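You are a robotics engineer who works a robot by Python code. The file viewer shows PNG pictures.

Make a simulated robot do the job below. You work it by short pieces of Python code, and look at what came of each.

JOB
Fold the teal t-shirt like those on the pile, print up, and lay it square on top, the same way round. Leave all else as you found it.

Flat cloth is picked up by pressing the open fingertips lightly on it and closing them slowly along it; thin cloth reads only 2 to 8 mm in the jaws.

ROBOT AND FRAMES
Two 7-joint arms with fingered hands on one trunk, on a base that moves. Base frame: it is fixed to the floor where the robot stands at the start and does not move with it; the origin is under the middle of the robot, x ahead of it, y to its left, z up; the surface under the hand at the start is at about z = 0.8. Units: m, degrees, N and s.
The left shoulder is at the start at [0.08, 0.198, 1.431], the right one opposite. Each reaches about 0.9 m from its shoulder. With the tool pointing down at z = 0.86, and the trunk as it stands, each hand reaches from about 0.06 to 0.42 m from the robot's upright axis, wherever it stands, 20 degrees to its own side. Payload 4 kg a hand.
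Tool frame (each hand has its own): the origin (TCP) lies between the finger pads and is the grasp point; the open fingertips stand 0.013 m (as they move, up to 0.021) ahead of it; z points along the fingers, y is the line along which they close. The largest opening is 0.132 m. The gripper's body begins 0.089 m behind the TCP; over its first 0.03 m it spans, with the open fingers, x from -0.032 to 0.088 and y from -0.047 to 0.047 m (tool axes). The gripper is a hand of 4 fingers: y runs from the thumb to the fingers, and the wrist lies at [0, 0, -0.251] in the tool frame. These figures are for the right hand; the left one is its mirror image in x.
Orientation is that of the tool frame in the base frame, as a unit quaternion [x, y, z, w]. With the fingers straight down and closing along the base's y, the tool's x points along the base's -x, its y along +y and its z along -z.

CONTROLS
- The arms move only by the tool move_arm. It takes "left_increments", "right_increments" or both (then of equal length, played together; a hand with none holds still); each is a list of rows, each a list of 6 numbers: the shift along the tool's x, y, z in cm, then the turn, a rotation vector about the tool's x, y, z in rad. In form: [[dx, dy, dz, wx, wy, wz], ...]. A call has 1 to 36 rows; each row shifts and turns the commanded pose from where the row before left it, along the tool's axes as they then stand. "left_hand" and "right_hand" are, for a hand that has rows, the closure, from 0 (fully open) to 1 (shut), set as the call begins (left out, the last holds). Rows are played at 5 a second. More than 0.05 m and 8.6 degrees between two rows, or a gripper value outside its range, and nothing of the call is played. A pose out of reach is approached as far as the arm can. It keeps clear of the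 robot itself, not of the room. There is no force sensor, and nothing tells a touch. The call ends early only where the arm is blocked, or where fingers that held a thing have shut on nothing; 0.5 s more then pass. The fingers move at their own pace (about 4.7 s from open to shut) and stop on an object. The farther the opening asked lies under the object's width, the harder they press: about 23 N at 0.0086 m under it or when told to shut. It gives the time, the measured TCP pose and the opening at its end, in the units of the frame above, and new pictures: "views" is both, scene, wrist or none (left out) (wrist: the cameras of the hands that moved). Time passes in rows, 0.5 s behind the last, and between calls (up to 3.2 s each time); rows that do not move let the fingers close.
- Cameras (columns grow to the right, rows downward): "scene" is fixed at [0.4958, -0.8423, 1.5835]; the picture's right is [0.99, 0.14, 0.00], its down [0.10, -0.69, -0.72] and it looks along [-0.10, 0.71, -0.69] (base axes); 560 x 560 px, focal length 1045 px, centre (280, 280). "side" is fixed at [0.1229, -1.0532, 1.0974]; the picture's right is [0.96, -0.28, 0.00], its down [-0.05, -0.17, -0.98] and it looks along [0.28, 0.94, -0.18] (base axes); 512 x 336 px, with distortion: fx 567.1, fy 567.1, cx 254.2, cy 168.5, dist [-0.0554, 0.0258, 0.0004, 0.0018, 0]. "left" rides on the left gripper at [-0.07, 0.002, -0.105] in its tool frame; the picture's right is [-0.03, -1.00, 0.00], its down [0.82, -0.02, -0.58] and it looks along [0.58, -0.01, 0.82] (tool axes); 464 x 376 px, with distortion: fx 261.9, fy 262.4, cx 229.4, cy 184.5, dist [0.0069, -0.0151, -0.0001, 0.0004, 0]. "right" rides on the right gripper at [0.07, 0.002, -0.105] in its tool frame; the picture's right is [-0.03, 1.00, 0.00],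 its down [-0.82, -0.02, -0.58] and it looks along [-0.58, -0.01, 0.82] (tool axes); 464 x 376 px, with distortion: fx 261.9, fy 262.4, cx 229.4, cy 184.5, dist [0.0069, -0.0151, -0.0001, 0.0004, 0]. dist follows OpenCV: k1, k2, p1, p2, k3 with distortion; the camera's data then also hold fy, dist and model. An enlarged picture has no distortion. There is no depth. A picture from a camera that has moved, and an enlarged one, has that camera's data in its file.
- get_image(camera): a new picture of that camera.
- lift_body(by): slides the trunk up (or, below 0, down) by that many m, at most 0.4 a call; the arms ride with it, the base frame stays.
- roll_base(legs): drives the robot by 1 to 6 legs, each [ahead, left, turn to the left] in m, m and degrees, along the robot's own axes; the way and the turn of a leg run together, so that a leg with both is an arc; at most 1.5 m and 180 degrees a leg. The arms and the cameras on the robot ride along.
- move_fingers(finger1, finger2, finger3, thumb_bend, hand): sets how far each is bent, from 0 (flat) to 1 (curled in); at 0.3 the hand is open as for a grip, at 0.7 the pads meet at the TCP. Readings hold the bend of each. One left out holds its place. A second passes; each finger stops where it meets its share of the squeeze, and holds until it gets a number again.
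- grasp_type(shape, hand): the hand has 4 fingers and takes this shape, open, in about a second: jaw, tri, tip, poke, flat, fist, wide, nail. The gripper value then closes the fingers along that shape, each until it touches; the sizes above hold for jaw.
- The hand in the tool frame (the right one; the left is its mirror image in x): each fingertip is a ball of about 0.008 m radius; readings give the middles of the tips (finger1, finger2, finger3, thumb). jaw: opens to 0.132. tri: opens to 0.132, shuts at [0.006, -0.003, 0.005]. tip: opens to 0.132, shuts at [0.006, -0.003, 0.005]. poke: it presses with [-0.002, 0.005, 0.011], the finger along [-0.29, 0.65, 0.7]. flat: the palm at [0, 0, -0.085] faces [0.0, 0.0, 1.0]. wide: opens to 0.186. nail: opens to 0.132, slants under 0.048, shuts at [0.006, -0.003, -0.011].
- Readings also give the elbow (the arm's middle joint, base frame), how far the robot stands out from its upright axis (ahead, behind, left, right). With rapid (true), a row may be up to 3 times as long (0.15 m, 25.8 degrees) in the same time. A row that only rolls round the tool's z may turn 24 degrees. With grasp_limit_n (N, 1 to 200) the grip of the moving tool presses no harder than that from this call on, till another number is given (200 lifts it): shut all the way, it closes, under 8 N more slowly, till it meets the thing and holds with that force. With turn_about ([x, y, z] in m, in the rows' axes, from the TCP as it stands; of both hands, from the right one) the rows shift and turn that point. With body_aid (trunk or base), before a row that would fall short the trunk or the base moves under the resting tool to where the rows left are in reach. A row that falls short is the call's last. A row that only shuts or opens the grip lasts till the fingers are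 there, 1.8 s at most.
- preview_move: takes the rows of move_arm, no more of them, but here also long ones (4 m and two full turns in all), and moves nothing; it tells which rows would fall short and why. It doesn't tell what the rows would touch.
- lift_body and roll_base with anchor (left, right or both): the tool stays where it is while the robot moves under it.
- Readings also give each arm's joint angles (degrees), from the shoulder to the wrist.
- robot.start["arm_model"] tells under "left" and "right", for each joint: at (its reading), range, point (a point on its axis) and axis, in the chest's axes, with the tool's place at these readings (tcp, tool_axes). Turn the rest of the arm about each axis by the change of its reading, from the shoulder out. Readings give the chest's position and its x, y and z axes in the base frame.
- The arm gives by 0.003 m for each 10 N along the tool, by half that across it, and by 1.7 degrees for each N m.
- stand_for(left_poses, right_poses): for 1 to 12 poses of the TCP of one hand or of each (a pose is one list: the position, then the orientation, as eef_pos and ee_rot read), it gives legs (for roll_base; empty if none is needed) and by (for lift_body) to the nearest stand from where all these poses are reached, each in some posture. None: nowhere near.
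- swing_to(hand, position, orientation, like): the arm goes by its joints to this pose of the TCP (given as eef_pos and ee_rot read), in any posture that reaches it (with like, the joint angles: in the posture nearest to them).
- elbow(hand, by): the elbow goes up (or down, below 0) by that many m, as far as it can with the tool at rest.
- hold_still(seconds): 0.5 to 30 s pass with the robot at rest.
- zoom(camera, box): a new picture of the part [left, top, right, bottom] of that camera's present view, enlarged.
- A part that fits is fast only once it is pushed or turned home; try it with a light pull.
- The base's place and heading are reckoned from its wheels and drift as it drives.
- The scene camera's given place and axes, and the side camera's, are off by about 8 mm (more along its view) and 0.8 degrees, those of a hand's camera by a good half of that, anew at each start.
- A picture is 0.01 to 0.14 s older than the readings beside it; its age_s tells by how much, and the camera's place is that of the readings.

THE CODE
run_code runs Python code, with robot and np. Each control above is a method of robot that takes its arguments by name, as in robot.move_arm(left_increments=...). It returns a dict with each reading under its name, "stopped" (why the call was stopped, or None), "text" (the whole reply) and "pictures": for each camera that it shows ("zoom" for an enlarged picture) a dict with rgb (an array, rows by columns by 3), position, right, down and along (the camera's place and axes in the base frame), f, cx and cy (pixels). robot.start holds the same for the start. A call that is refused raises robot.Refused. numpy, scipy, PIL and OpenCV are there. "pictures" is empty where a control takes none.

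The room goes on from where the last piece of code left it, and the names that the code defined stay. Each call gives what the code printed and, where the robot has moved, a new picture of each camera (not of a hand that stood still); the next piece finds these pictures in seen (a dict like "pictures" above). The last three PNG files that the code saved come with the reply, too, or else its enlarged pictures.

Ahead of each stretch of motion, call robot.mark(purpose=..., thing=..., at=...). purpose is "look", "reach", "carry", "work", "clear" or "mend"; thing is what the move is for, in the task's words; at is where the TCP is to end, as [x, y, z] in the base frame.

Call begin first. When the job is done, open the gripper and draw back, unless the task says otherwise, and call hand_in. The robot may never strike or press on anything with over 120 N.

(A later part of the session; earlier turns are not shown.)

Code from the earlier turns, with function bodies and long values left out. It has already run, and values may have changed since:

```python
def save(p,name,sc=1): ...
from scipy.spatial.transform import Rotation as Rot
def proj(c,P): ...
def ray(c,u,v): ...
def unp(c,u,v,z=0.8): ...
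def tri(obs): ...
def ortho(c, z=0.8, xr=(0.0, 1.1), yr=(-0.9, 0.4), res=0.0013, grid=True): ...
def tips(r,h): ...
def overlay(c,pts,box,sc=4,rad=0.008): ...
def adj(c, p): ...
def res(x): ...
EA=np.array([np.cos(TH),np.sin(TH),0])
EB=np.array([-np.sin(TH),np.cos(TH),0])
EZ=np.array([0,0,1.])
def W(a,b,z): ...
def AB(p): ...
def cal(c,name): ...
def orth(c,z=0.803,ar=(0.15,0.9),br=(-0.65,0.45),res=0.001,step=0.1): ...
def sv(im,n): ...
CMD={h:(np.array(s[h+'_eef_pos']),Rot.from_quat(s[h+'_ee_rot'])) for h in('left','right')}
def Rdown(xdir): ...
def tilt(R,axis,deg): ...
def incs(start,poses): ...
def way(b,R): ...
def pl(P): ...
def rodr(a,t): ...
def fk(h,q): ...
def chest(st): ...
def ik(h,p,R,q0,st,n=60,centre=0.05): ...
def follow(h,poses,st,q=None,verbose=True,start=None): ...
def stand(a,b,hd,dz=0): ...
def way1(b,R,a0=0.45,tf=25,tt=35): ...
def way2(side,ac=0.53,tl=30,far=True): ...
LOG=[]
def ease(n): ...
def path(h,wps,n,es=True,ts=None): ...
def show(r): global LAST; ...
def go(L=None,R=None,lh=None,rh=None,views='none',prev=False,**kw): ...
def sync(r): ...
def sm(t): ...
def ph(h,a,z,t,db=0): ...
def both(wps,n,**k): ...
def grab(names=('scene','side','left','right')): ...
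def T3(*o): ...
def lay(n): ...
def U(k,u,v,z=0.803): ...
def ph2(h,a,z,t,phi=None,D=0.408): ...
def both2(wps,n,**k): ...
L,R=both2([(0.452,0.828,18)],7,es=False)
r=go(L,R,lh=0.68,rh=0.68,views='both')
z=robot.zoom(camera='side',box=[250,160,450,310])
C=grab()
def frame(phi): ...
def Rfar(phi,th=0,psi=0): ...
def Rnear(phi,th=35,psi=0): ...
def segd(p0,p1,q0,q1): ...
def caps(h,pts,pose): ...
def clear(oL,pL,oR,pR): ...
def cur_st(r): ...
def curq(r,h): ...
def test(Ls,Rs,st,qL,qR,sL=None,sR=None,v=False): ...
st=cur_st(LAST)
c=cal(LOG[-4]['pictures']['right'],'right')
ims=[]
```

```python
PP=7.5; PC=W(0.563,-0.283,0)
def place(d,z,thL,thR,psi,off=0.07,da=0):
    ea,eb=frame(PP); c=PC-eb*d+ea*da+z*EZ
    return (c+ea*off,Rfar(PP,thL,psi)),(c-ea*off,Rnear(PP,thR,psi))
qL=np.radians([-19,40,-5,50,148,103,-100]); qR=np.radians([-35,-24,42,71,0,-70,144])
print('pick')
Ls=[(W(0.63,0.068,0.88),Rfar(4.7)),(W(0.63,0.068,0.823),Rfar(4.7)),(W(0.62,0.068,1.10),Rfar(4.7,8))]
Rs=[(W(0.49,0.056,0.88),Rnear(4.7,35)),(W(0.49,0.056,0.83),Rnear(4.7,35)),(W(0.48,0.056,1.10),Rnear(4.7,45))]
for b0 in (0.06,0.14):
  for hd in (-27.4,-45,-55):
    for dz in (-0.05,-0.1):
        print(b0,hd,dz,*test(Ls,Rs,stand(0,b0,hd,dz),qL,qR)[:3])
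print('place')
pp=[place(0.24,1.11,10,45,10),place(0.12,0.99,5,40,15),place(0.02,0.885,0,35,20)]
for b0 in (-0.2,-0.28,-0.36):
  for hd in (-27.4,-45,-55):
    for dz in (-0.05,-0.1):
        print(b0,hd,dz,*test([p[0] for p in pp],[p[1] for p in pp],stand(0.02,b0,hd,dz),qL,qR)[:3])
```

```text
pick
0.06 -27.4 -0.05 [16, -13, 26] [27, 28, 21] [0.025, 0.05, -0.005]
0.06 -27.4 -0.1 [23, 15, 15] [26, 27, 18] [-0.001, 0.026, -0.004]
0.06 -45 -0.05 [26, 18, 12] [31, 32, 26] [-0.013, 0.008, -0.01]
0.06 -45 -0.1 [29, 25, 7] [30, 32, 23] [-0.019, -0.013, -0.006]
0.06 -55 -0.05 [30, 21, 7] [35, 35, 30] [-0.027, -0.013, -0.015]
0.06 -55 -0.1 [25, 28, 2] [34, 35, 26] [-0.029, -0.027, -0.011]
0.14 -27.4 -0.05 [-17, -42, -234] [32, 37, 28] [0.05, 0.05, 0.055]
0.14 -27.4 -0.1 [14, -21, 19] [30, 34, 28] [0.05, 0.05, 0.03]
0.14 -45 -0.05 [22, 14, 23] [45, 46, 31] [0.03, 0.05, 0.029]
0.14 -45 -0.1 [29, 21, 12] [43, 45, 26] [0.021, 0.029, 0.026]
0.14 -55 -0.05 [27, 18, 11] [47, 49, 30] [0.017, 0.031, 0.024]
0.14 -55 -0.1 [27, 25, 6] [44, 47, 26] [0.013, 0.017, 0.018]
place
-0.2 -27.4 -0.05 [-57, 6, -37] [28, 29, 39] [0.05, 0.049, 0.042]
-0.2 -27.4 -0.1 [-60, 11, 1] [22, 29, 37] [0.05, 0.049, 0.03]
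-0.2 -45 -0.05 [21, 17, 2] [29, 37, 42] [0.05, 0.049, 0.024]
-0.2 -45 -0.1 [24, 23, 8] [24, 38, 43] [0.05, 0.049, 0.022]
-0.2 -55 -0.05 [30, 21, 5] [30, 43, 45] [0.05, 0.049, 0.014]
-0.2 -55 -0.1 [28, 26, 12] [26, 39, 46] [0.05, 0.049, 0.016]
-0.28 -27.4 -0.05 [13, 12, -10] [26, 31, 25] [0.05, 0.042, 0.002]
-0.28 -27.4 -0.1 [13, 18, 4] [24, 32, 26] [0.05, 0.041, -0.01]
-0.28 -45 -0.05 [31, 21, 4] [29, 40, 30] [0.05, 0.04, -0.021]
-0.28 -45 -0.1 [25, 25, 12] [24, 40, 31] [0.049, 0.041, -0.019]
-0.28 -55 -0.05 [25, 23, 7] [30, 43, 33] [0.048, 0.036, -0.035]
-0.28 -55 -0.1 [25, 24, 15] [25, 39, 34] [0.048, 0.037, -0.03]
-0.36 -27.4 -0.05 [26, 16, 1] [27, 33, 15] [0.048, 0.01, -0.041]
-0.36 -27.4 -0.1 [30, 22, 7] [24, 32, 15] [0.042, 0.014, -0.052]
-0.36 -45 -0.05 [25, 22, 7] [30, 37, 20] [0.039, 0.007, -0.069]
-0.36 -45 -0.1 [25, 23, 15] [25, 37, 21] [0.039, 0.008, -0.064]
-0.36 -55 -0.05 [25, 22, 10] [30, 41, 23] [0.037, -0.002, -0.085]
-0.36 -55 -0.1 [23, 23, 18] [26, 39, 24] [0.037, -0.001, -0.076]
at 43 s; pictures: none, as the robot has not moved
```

```python
pL,RLc=CMD['left']; pR,RRc=CMD['right']
n=22
L=path('left',[(pL+np.array([0,0,0.04]),RLc),(W(0.624,0.068,0.975),Rfar(4.7))],n,ts=[0,0.17,1])
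R=path('right',[(pR+np.array([0,0,0.04]),RRc),(W(0.495,0.04,0.975),Rnear(4.7,35))],n,ts=[0,0.17,1])
print(np.degrees(np.linalg.norm(np.array(incs(CMD['right'],R))[:,3:],axis=1).max()),np.degrees(np.linalg.norm(np.array(incs(CMD['left'],L))[:,3:],axis=1).max()))
pr=go(L,R,prev=True)
print(test(L[3::3],R[3::3],cur_st(LAST),curq(LAST,'left'),curq(LAST,'right'),CMD['left'],CMD['right'])[:3])
if 'every row' in pr['text']:
    robot.mark(purpose='reach',thing='teal t-shirt (both edges of the strip at half length)',at=[float(v) for v in W(0.624,0.068,0.82)])
    r=go(L,R,lh=0.59,rh=0.59,views='both')
    if r['stopped']: sync(r)
    C=grab(); PH=C
    sv(orth(C['right'],z=0.808,ar=(0.38,0.75),br=(-0.3,0.4),res=0.0007,step=0.05),'o1.png');sv(orth(C['left'],z=0.808,ar=(0.38,0.75),br=(-0.3,0.4),res=0.0007,step=0.05),'o2.png');sv(orth(C['side'],z=0.808,ar=(0.38,0.75),br=(-0.3,0.4),res=0.0007,step=0.05),'o3.png')
```

```text
6.608085315916369 6.618976040190163
every row is in reach
left fingertips at the last pose, as now bent (base frame): [[0.613, -0.203, 0.97], [0.58, -0.19, 0.97], [0.558, -0.243, 0.97], [0.592, -0.257, 0.97]]
right fingertips at the last pose, as now bent (base frame): [[0.463, -0.223, 0.982], [0.435, -0.212, 0.961], [0.458, -0.158, 0.961], [0.485, -0.169, 0.982]]
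([14, 16, 22, 28, 30, 29, 24], [42, 39, 36, 33, 33, 36, 29], [0.239, 0.242, 0.223, 0.172, 0.101, 0.045, 0.01])
stopped: None clock 48.3 chest [0.0297, 0.0504, 1.4292]
left ab [0.6234 0.0673 0.9751] d_cmd [-0.6038 -0.7296  0.1   ] rot 0.4 open 0.0537 bend [0.54, 0.54, 0.54, 0.54] q [-18.9, 42.1, 8.6, 46.4, 139.2, 120.1, -107.0]
right ab [0.4941 0.0403 0.9762] d_cmd [-0.9154  0.3024  1.2   ] rot 0.2 open 0.0542 bend [0.54, 0.54, 0.54, 0.54] q [-32.4, -32.3, 56.3, 79.1, 8.5, -85.5, 142.9]
at 48 s; pictures: scene, right, left, side, o1.png, o2.png, o3.png
```

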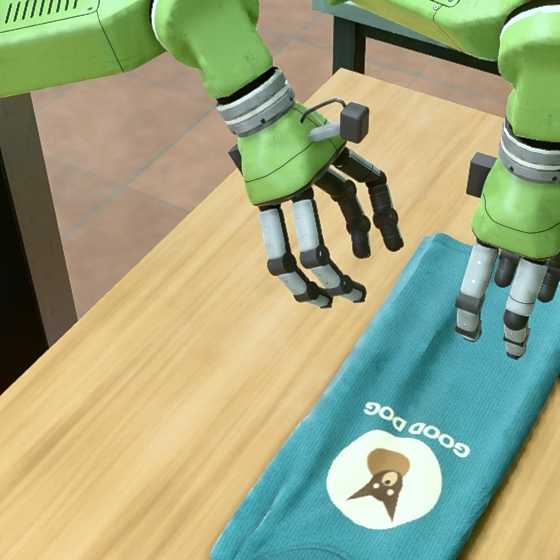

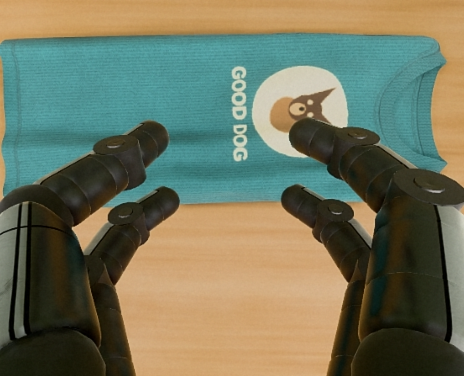

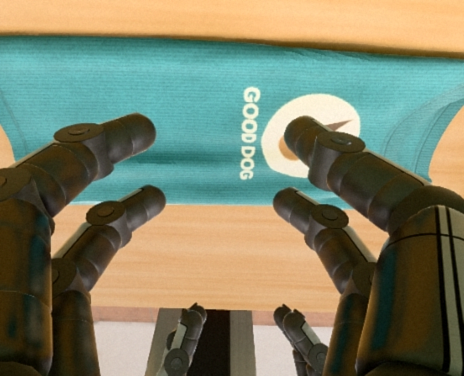

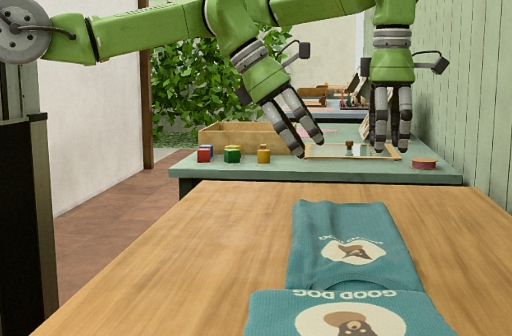

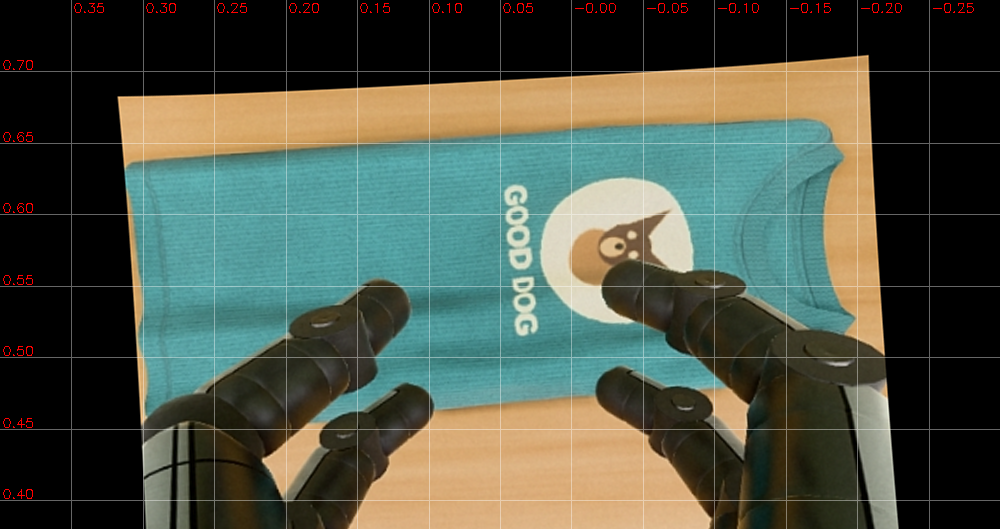

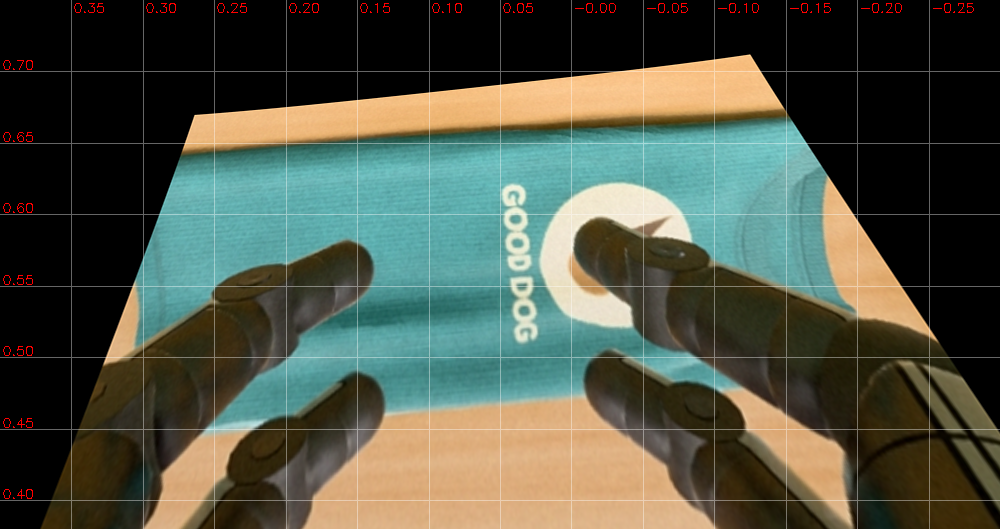

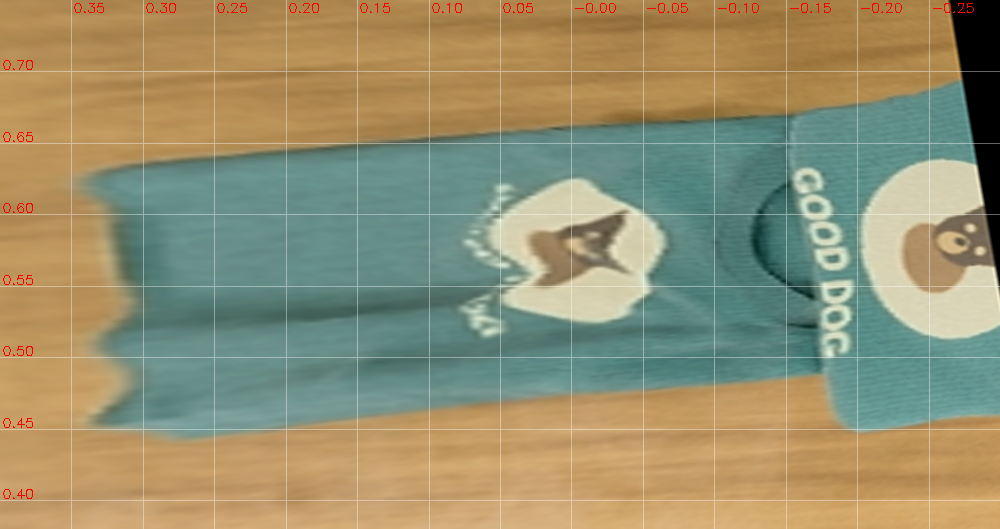

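```python
r=robot.lift_body(by=-0.10); print(r['stopped'],r['chest position']); sync(r); show(r)
ea,eb=frame(4.7); MC=W(0.5615,0.062,0)
def pick(zL,zR,thL=0,thR=35,db=0,da=0):
    c=MC+eb*db+ea*da
    return (c+ea*0.061+zL*EZ,Rfar(4.7,thL)),(c-ea*0.057+zR*EZ,Rnear(4.7,thR))
a=pick(0.838,0.848); b=pick(0.816,0.8258)
L=path('left',[a[0],b[0]],9,ts=[0,0.55,1]); R=path('right',[a[1],b[1]],9,ts=[0,0.55,1])
pr=go(L,R,prev=True)
if 'every row' in pr['text']:
    r=go(L,R,views='both')
    if r['stopped']: sync(r)
    print([AB(t) for t in tips(r,'left')],[AB(t) for t in tips(r,'right')])
    z=robot.zoom(camera='side',box=[250,160,450,310]); save(z['pictures']['zoom'],'z2.png',2)
```

```text
None [0.0295, 0.0505, 1.3304]
stopped: None clock 50.0 chest [0.0295, 0.0505, 1.3304]
left ab [0.6238 0.068  0.8757] d_cmd [0. 0. 0.] rot 0.0 open 0.0537 bend [0.54, 0.54, 0.54, 0.54] q [-18.8, 43.4, 5.1, 49.0, 138.9, 120.6, -107.3]
right ab [0.4941 0.0394 0.8765] d_cmd [0. 0. 0.] rot 0.0 open 0.0542 bend [0.54, 0.54, 0.54, 0.54] q [-32.2, -31.4, 54.6, 80.4, 8.8, -85.9, 142.7]
every row is in reach
left fingertips at the last pose, as now bent (base frame): [[0.614, -0.198, 0.811], [0.581, -0.184, 0.811], [0.554, -0.249, 0.811], [0.588, -0.263, 0.811]]
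right fingertips at the last pose, as now bent (base frame): [[0.478, -0.217, 0.831], [0.451, -0.206, 0.81], [0.478, -0.141, 0.811], [0.505, -0.152, 0.831]]
stopped: None clock 52.2 chest [0.0281, 0.0513, 1.3305]
left ab [0.6218 0.0664 0.8182] d_cmd [-0.4555 -0.6368  2.2   ] rot 0.3 open 0.0539 bend [0.54, 0.53, 0.54, 0.54] q [-19.2, 47.7, -2.3, 41.1, 147.1, 104.3, -98.5]
right ab [0.5048 0.0587 0.828 ] d_cmd [0.089  1.3646 2.2   ] rot 0.5 open 0.0544 bend [0.54, 0.54, 0.54, 0.54] q [-33.6, -25.1, 48.3, 72.7, 4.2, -76.6, 143.4]
[array([0.6377, 0.103 , 0.8132]), array([0.6014, 0.0999, 0.8129]), array([0.607 , 0.0303, 0.8129]), array([0.6433, 0.0333, 0.8128])] [array([0.5249, 0.0256, 0.8337]), array([0.4958, 0.022 , 0.8131]), array([0.4897, 0.092 , 0.8137]), array([0.5192, 0.0952, 0.8344])]
at 52 s; pictures: scene, right, left, side, z2.png
```

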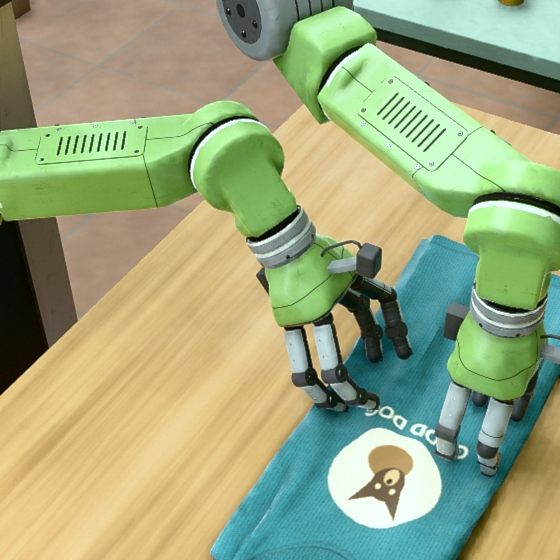

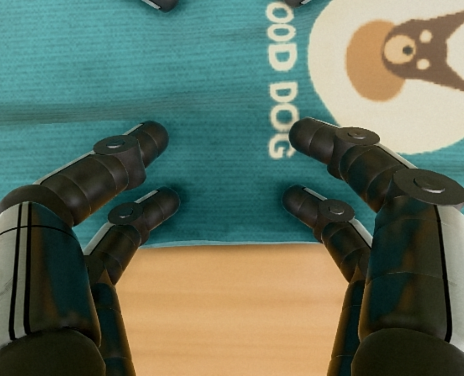

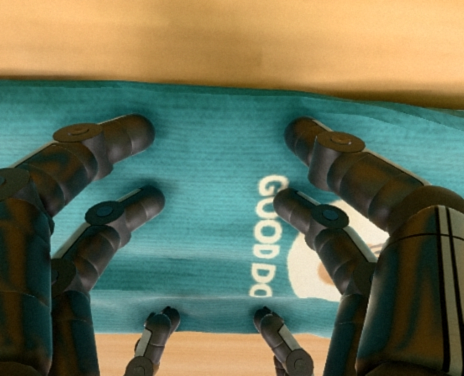

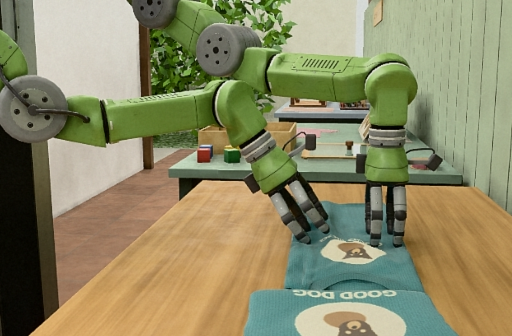

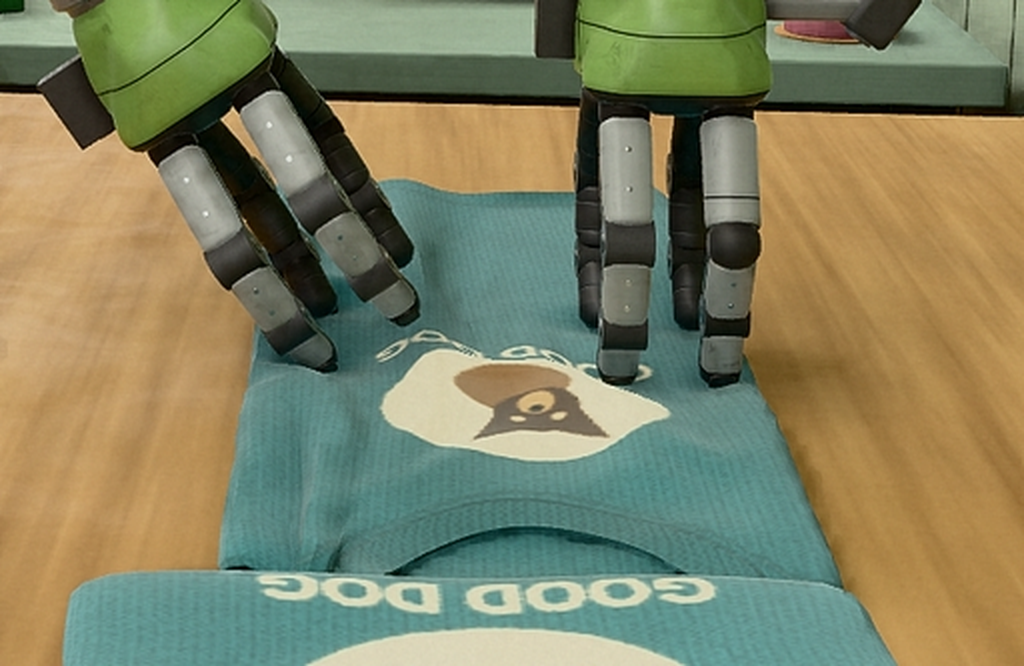

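```python
r=go([CMD['left']]*9,[CMD['right']]*9,lh=1.0,rh=1.0,views='both')
print(r['left_fingertips'],r['right_fingertips'])
z=robot.zoom(camera='left',box=[130,50,330,250]); save(z['pictures']['zoom'],'z1.png',1.7)
z=robot.zoom(camera='right',box=[130,90,330,290]); save(z['pictures']['zoom'],'z2.png',1.7)
```

```text
stopped: None clock 57.0 chest [0.0281, 0.0512, 1.3304]
left ab [0.6226 0.0662 0.8187] d_cmd [ 0.3064 -0.8086  2.7   ] rot 0.4 open 0.0002 bend [0.67, 0.68, 0.7, 0.7] q [-19.2, 47.7, -2.3, 41.1, 147.0, 104.2, -98.4]
right ab [0.5052 0.0588 0.8285] d_cmd [0.4906 1.4578 2.7   ] rot 0.6 open 0.0 bend [0.69, 0.7, 0.69, 0.7] q [-33.6, -25.1, 48.3, 72.7, 4.2, -76.7, 143.4]
[[-0.0183, 0.0135, 0.0055], [0.0177, 0.0127, 0.0054], [0.0183, -0.0066, 0.0056], [-0.0181, -0.0071, 0.0059]] [[0.0181, 0.0076, 0.0056], [-0.0177, 0.0094, 0.0053], [-0.0186, -0.011, 0.0049], [0.0188, -0.0008, 0.0053]]
at 57 s; pictures: scene, right, left, side, z1.png, z2.png
```

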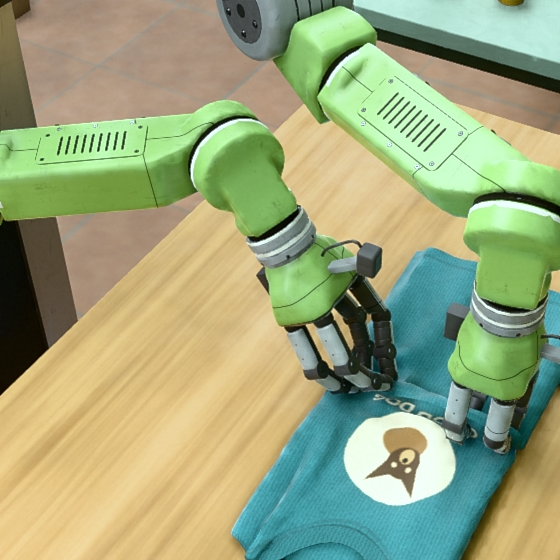

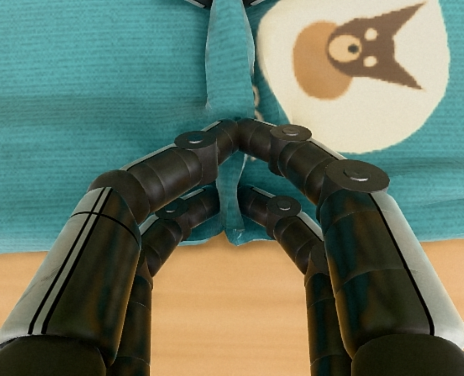

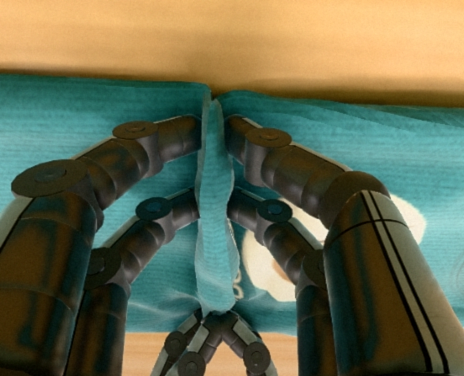

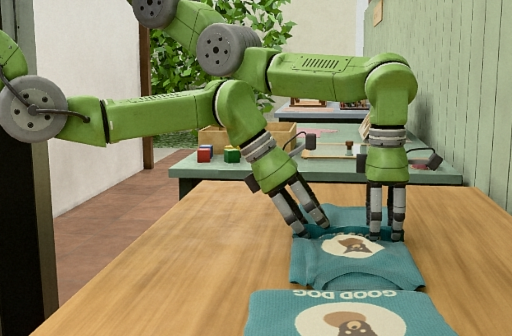

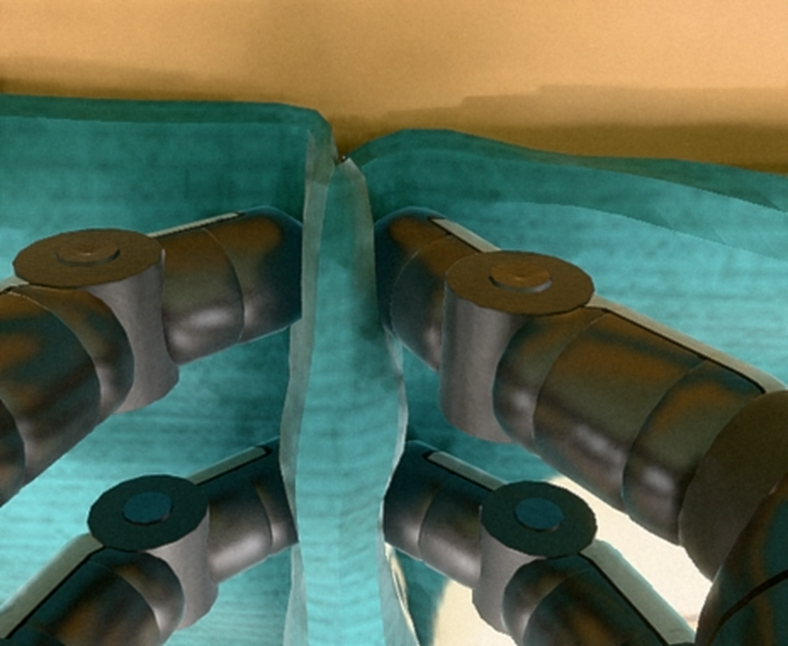

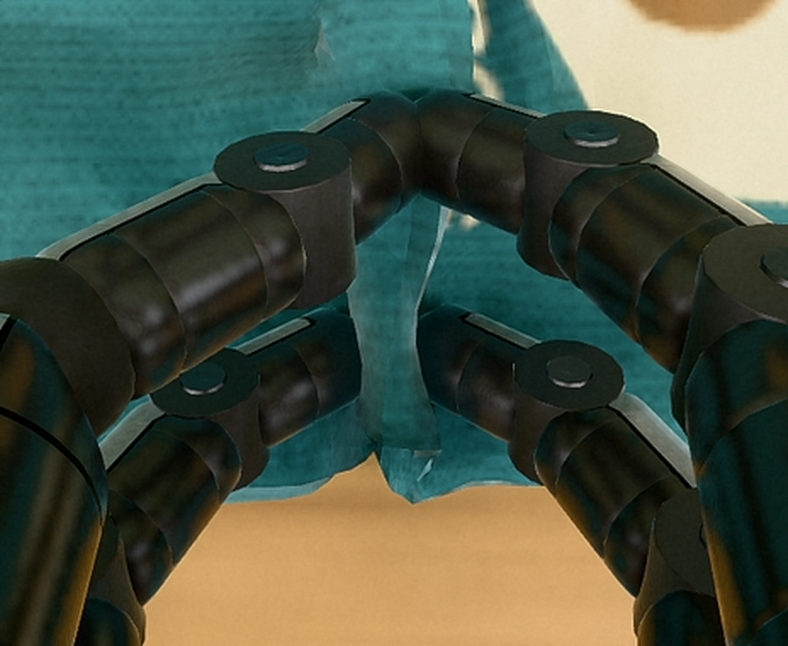

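```python
def hold(c,phi,thL=0,thR=35,psi=0,oL=0.061,oR=0.069):
    ea,eb=frame(phi); RL=Rfar(phi,thL,psi); RR=Rnear(phi,thR,psi)
    return (c+ea*oL-RL.apply([0,0,0.005]),RL),(c-ea*oR-RR.apply([-0.018,0,0.005]),RR)
def both3(W_,n,**k): return path('left',[w[0] for w in W_],n,**k),path('right',[w[1] for w in W_],n,**k)
print(AB(hold(MC+0.811*EZ,4.7)[1][0]),AB(CMD['right'][0]))
ws=[hold(MC+0.87*EZ,4.7),hold(MC-eb*0.015+1.0*EZ,4.7,3,39),hold(MC-eb*0.05+1.105*EZ,4.7,9,45)]
L,R=both3(ws,20)
pr=go(L,R,prev=True)
print(test(L[3::4],R[3::4],cur_st(LAST),curq(LAST,'left'),curq(LAST,'right'),CMD['left'],CMD['right'])[:3])
if 'every row' in pr['text']:
    robot.mark(purpose='work',thing='teal t-shirt (fold in half by lifting its middle)',at=[float(v) for v in L[-1][0]])
    r=go(L,R,views='both')
    if r['stopped']: sync(r)
    z=robot.zoom(camera='side',box=[240,40,480,300]); save(z['pictures']['zoom'],'z2.png',2)
```

```text
[0.5046 0.0573 0.8254] [0.5047 0.0573 0.8258]
every row is in reach
left fingertips at the last pose, as now bent (base frame): [[0.585, -0.265, 1.108], [0.552, -0.252, 1.102], [0.545, -0.269, 1.102], [0.578, -0.283, 1.106]]
right fingertips at the last pose, as now bent (base frame): [[0.466, -0.238, 1.129], [0.441, -0.229, 1.104], [0.449, -0.21, 1.104], [0.469, -0.229, 1.13]]
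([22, 32, 26, 21, 17], [28, 26, 25, 23, 21], [-0.007, -0.015, -0.009, 0.0, 0.007])
stopped: None clock 62.2 chest [0.0293, 0.0502, 1.3292]
left ab [0.6248 0.0167 1.1098] d_cmd [-0.8498 -0.3565 -0.1384] rot 0.4 open 0.0002 bend [0.67, 0.68, 0.7, 0.7] q [-25.7, 41.9, 41.0, 40.9, 107.2, 156.3, -129.4]
right ab [0.5053 0.0073 1.1204] d_cmd [-0.7296 -0.0008 -0.8635] rot 0.3 open 0.0 bend [0.69, 0.7, 0.69, 0.7] q [-28.4, -35.3, 80.2, 92.7, 22.7, -116.5, 144.5]
at 62 s; pictures: scene, right, left, side, z2.png
```

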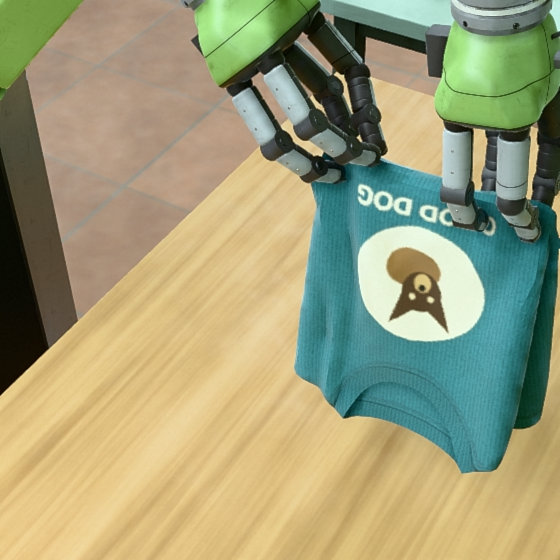

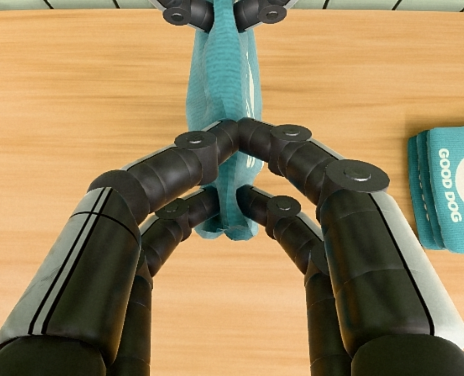

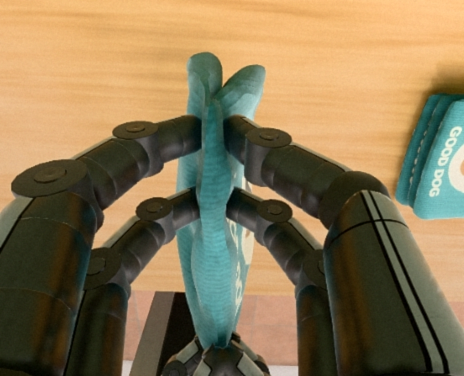

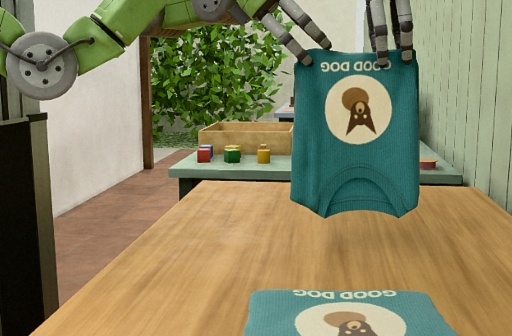

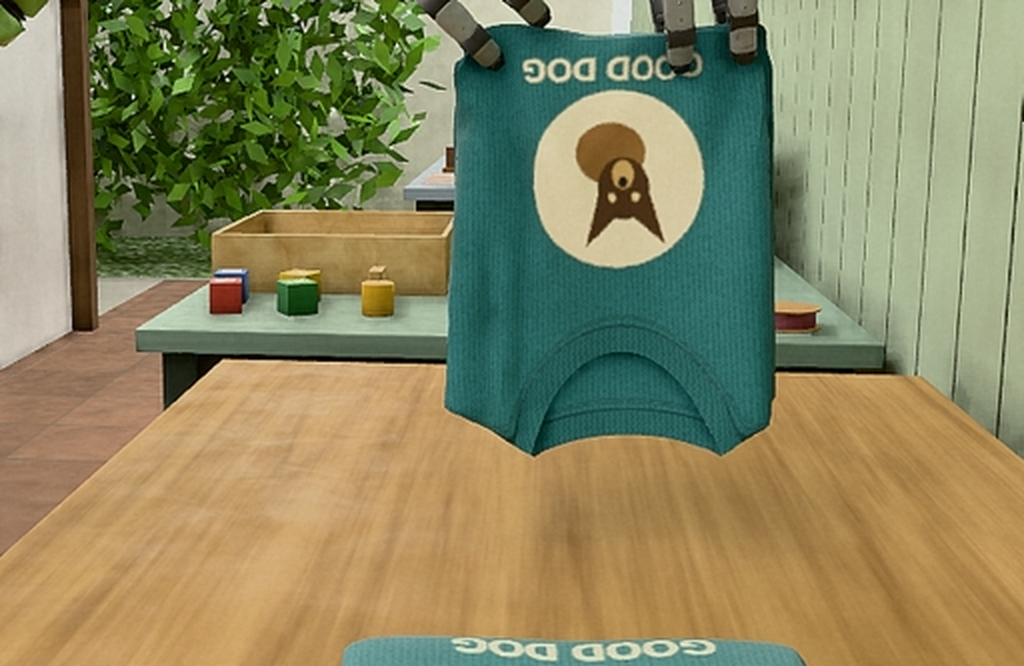

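```python
C=grab()
print('tipN',T3(('scene',341,419),('side',322,218)))
print('tipF',T3(('scene',463,473),('side',398,218)))
print('shN',T3(('scene',296,372),('side',291,198)))
print('hemF',U('scene',540,425,0.89))
sv(orth(C['right'],z=0.856,ar=(0.4,0.78),br=(-0.6,-0.15),res=0.0007,step=0.05),'o1.png');sv(orth(C['left'],z=0.856,ar=(0.4,0.78),br=(-0.6,-0.15),res=0.0007,step=0.05),'o2.png')
def plc(d,z,thL,thR,psi,da=0):
    ea,eb=frame(PP); return hold(PC-eb*d+ea*da+z*EZ,PP,thL,thR,psi)
pp=[plc(0.25,1.10,10,45,8),plc(0.13,0.985,4,40,15),plc(0.03,0.885,0,35,20)]
for b0 in (-0.18,-0.22,-0.26):
  for hd in (-35,-42,-50):
        print(b0,hd,*test([p[0] for p in pp],[p[1] for p in pp],stand(0.02,b0,hd,-0.1),curq(LAST,'left'),curq(LAST,'right'))[:3])
```

```text
tipN (array([ 0.5261, -0.0253,  0.8656]), array([0.001, 0.001]))
tipF (array([ 0.6413, -0.0185,  0.8692]), array([0.0016, 0.0016]))
shN (array([ 0.4774, -0.0237,  0.8949]), array([0.001, 0.001]))
hemF [0.6783 0.0462 0.89  ]
-0.18 -35 [-53, 14, 4] [24, 35, 41] [0.031, 0.032, 0.025]
-0.18 -42 [-27, -203, -499] [25, 39, 44] [0.031, 0.032, 0.028]
-0.18 -50 [21, 24, 10] [26, 39, 48] [0.031, 0.032, 0.021]
-0.22 -35 [-23, -178, -334] [24, 36, 39] [0.031, 0.032, 0.028]
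-0.22 -42 [21, 22, 9] [25, 40, 41] [0.031, 0.032, 0.008]
-0.22 -50 [25, 25, 12] [26, 39, 43] [0.031, 0.032, 0.005]
-0.26 -35 [21, 21, 8] [24, 37, 33] [0.031, 0.032, -0.006]
-0.26 -42 [25, 25, 11] [25, 40, 35] [0.031, 0.032, -0.008]
-0.26 -50 [22, 25, 14] [25, 39, 37] [0.031, 0.032, -0.011]
at 66 s; pictures: o1.png, o2.png
```

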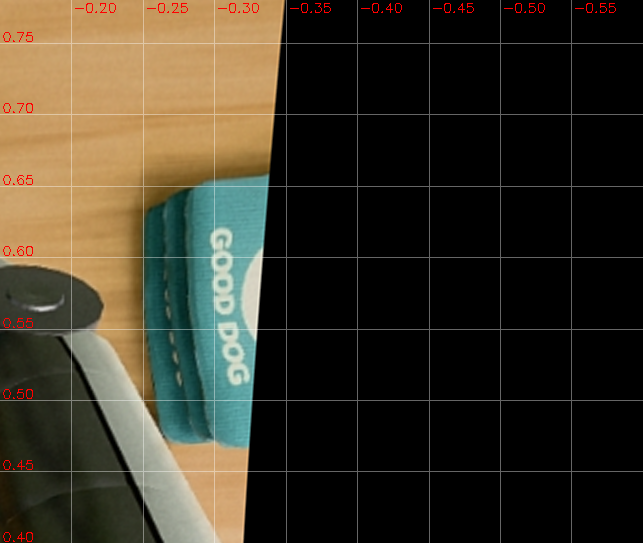

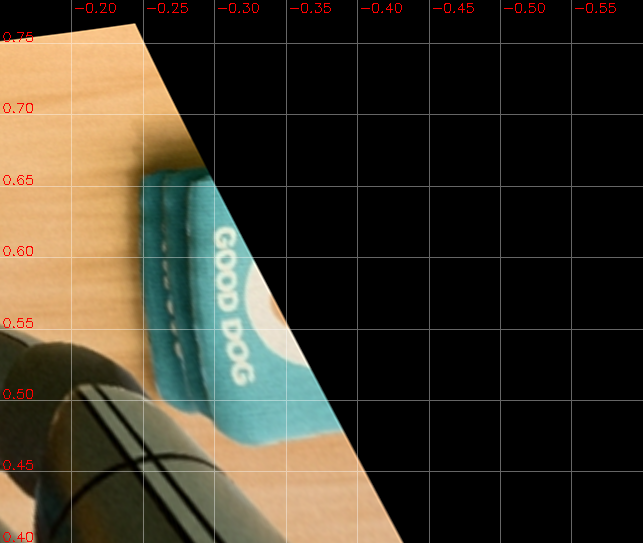

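```python
ea,eb=frame(4.7)
L,R=both3([hold(MC-eb*0.075+1.127*EZ,4.7,13,47)],5)
pr=go(L,R,prev=True)
robot.mark(purpose='carry',thing='teal t-shirt (to the pile)',at=[float(v) for v in W(0.65,-0.52,1.12)])
if 'every row' in pr['text']:
    r=go(L,R)
    if not r['stopped']:
        r=robot.roll_base(legs=[[0.063,-0.288,-17.0]]); print(r['text']); sync(r); show(r)
        C=grab()
        sv(orth(C['right'],z=0.856,ar=(0.4,0.78),br=(-0.65,-0.2),res=0.0007,step=0.05),'o1.png');sv(orth(C['left'],z=0.856,ar=(0.4,0.78),br=(-0.65,-0.2),res=0.0007,step=0.05),'o2.png')
```

```text
every row is in reach
left fingertips at the last pose, as now bent (base frame): [[0.575, -0.288, 1.131], [0.543, -0.275, 1.123], [0.535, -0.293, 1.123], [0.568, -0.306, 1.13]]
right fingertips at the last pose, as now bent (base frame): [[0.455, -0.261, 1.152], [0.432, -0.252, 1.126], [0.439, -0.233, 1.126], [0.459, -0.252, 1.153]]
stopped: None clock 69.7 chest [0.029, 0.0501, 1.3313]
left ab [ 0.6255 -0.0082  1.1313] d_cmd [-1.7868 -0.4056 -0.5719] rot 0.3 open 0.0002 bend [0.67, 0.68, 0.71, 0.7] q [-28.8, 42.5, 43.7, 38.7, 109.6, 150.4, -122.5]
right ab [ 0.5067 -0.0175  1.1424] d_cmd [-0.7681  0.1988 -1.1744] rot 0.5 open 0.0 bend [0.69, 0.7, 0.69, 0.7] q [-23.8, -35.6, 79.7, 97.2, 26.3, -117.7, 141.5]
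clock: 72.5
left_eef_pos: [0.3076, -0.7059, 1.1309]
left_ee_rot: [0.339, 0.934, -0.036, 0.109]
left_opening: 0.0002
left_shape: jaw
left_bend: [0.68, 0.68, 0.71, 0.7]
left_fingertips: [[-0.0183, 0.0135, 0.0055], [0.0179, 0.0111, 0.0053], [0.0181, -0.0072, 0.0055], [-0.0196, -0.0072, 0.0061]]
left_joint angles: [-28.8, 42.5, 43.7, 38.7, 109.6, 150.3, -122.4]
left_elbow: [0.186, -0.406, 1.232]
right_eef_pos: [0.2166, -0.6296, 1.1421]
right_ee_rot: [0.862, -0.313, 0.376, 0.131]
right_opening: 0.0
right_shape: jaw
right_bend: [0.69, 0.69, 0.69, 0.7]
right_fingertips: [[0.0181, 0.0076, 0.0056], [-0.0179, 0.0085, 0.0062], [-0.0179, -0.0098, 0.0035], [0.0188, -0.0008, 0.0053]]
right_joint angles: [-23.7, -35.5, 79.7, 97.1, 26.4, -117.7, 141.4]
right_elbow: [-0.13, -0.43, 1.099]
trunk travel left (down, up): [-0.741, 0.099]
robot x, y, heading: [-0.0887, -0.2187, -44.8]
stands out: [0.69, 0.28, 0.29, 0.31]
chest position: [-0.0892, -0.2219, 1.3313]
chest axes: [[0.7089, -0.7053, -0.0026], [0.7053, 0.7089, 0.0021], [0.0004, -0.0033, 1.0]]
stopped: None clock 72.5 chest [-0.0892, -0.2219, 1.3313]
left ab [ 0.5954 -0.4883  1.1309] d_cmd [0. 0. 0.] rot 0.0 open 0.0002 bend [0.68, 0.68, 0.71, 0.7] q [-28.8, 42.5, 43.7, 38.7, 109.6, 150.3, -122.4]
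right ab [ 0.4796 -0.4618  1.1421] d_cmd [0. 0. 0.] rot 0.0 open 0.0 bend [0.69, 0.69, 0.69, 0.7] q [-23.7, -35.5, 79.7, 97.1, 26.4, -117.7, 141.4]
at 73 s; pictures: scene, right, left, side, o1.png, o2.png
```

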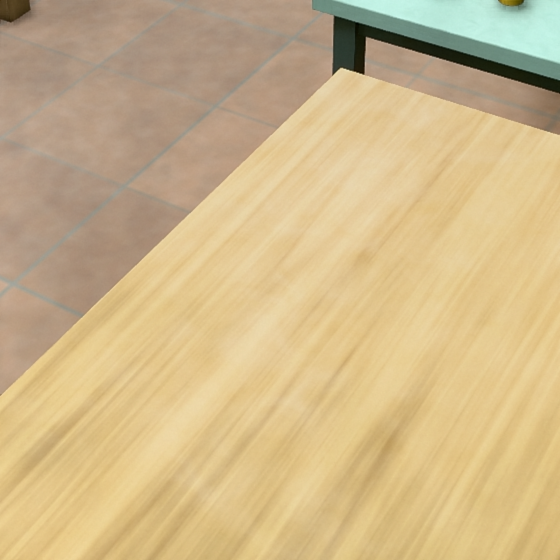

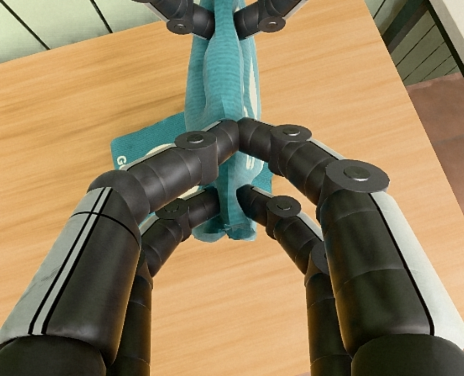

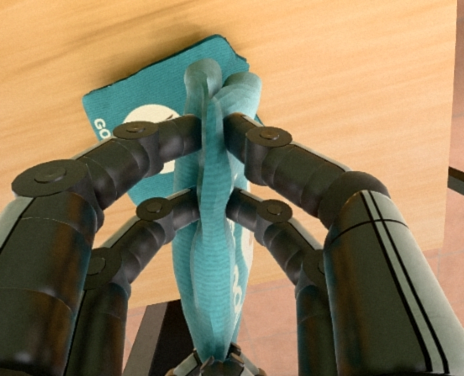

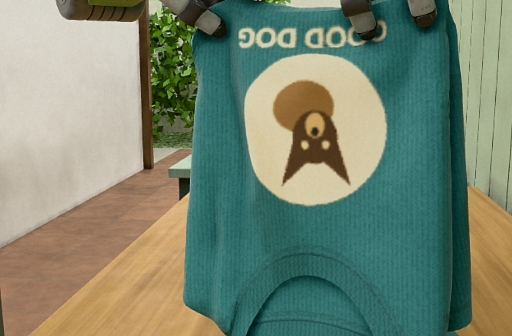

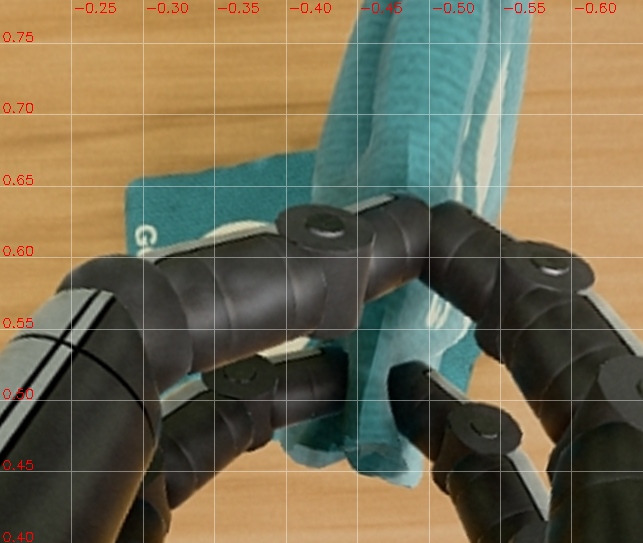

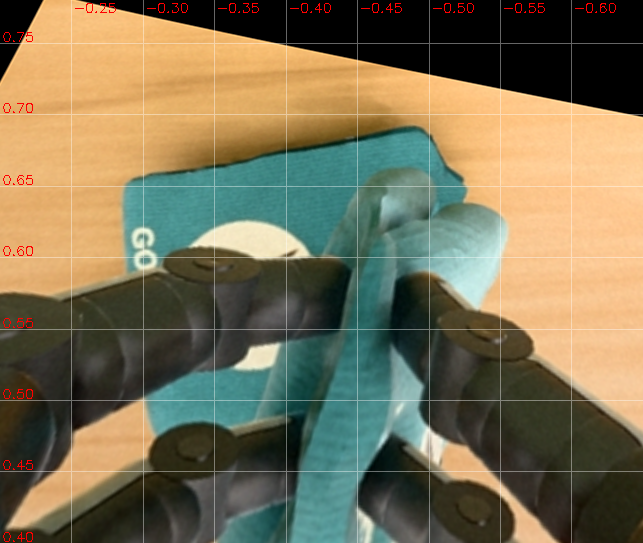

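```python
PP=7.8; PC=W(0.563,-0.290,0)
ws=[plc(0.25,1.118,13,47,7),plc(0.28,1.09,13,46,13)]
L,R=both3(ws,12)
pr=go(L,R,prev=True)
full=ws+[plc(0.235,1.062,10,44,14),plc(0.13,0.978,4,40,17),plc(0.035,0.893,0,35,20),plc(0.02,0.882,0,35,20)]
pr2=go([w[0] for w in full],[w[1] for w in full],prev=True)
print(test([w[0] for w in full],[w[1] for w in full],cur_st(LAST),curq(LAST,'left'),curq(LAST,'right'),CMD['left'],CMD['right'])[:3])
if 'every row' in pr['text']:
    robot.mark(purpose='carry',thing='teal t-shirt (lay it on the pile)',at=[float(v) for v in full[-1][0][0]])
    r=go(L,R,views='both')
    if r['stopped']: sync(r)
    C=grab()
    sv(orth(C['right'],z=0.856,ar=(0.4,0.78),br=(-0.65,-0.2),res=0.0007,step=0.05),'o1.png');sv(orth(C['left'],z=0.856,ar=(0.4,0.78),br=(-0.65,-0.2),res=0.0007,step=0.05),'o2.png')
```

```text
every row is in reach
left fingertips at the last pose, as now bent (base frame): [[0.356, -0.791, 1.092], [0.322, -0.783, 1.084], [0.316, -0.799, 1.089], [0.35, -0.81, 1.096]]
right fingertips at the last pose, as now bent (base frame): [[0.236, -0.765, 1.117], [0.21, -0.764, 1.092], [0.215, -0.745, 1.089], [0.239, -0.757, 1.116]]
every row is in reach
left fingertips at the last pose, as now bent (base frame): [[0.442, -0.548, 0.878], [0.407, -0.537, 0.878], [0.402, -0.553, 0.885], [0.437, -0.566, 0.884]]
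right fingertips at the last pose, as now bent (base frame): [[0.326, -0.52, 0.903], [0.295, -0.518, 0.884], [0.3, -0.5, 0.879], [0.329, -0.512, 0.902]]
([31, 25, 26, 22, 11, 11], [25, 32, 34, 43, 41, 38], [0.03, 0.028, 0.029, 0.032, 0.007, 0.0])
stopped: None clock 78.5 chest [-0.0879, -0.2214, 1.3313]
left ab [ 0.6608 -0.5574  1.0955] d_cmd [0.5856 0.8086 0.753 ] rot 0.3 open 0.0 bend [0.68, 0.68, 0.7, 0.7] q [-27.2, 65.9, 6.9, 40.6, 138.1, 116.8, -75.8]
right ab [ 0.5413 -0.5711  1.1064] d_cmd [0.3344 0.7887 0.3995] rot 0.2 open 0.0 bend [0.69, 0.69, 0.69, 0.7] q [1.1, -20.6, 70.0, 84.5, 44.4, -106.0, 95.4]
at 79 s; pictures: scene, right, left, side, o1.png, o2.png
```

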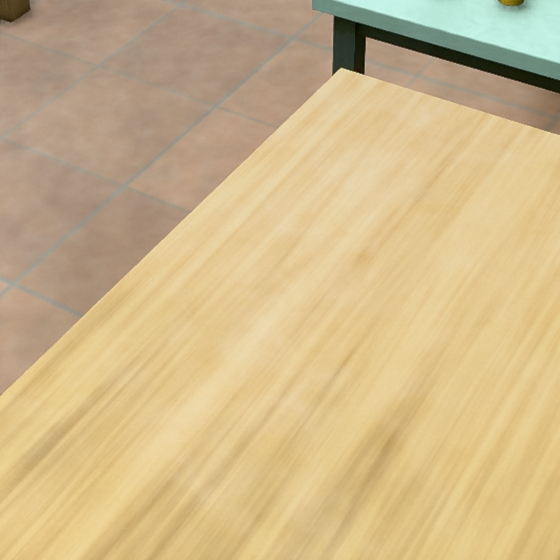

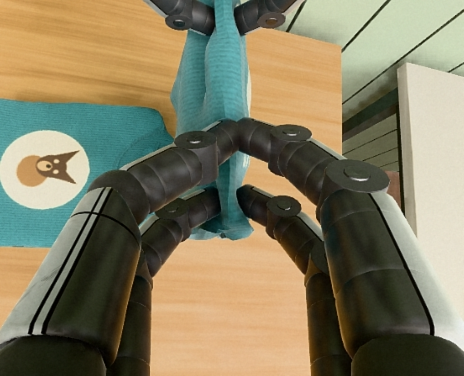

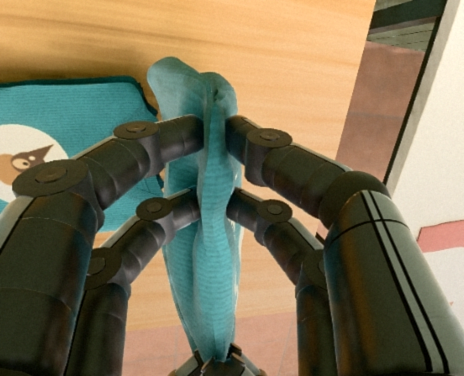

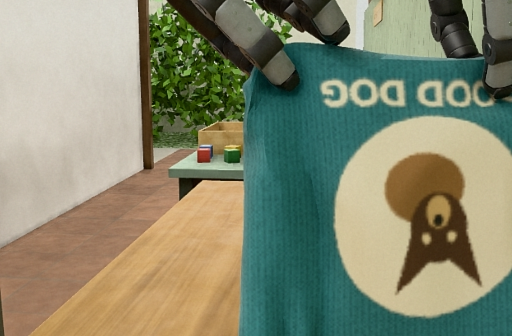

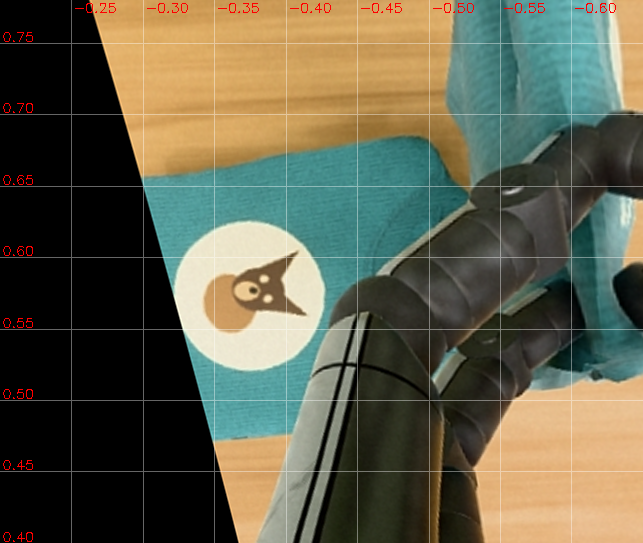

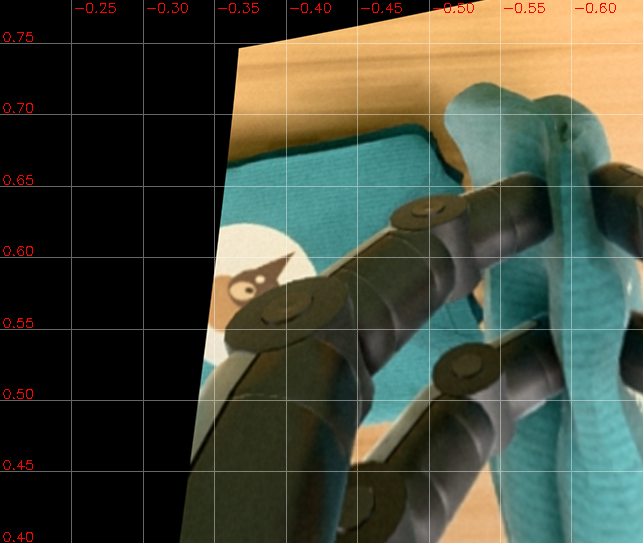

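```python
C=grab()
z=robot.zoom(camera='left',box=[100,30,280,210]); save(z['pictures']['zoom'],'z1.png',1.8)
z=robot.zoom(camera='right',box=[120,40,320,260]); save(z['pictures']['zoom'],'z2.png',1.8)
print(AB(C['left']['position']),AB(C['right']['position']))
for v in (100,200,330):
    o,d=ray(C['side'],244 if v<300 else 240,v); o=AB(o);d=AB(d); print(o+d*(-0.585-o[1])/d[1])
```

```text
[ 0.6993 -0.5269  1.2057] [ 0.5113 -0.5492  1.2266]
[ 0.5214 -0.585   1.0812]
[ 0.5212 -0.585   1.0275]
[ 0.5184 -0.585   0.9515]
at 82 s; pictures: z1.png, z2.png
```

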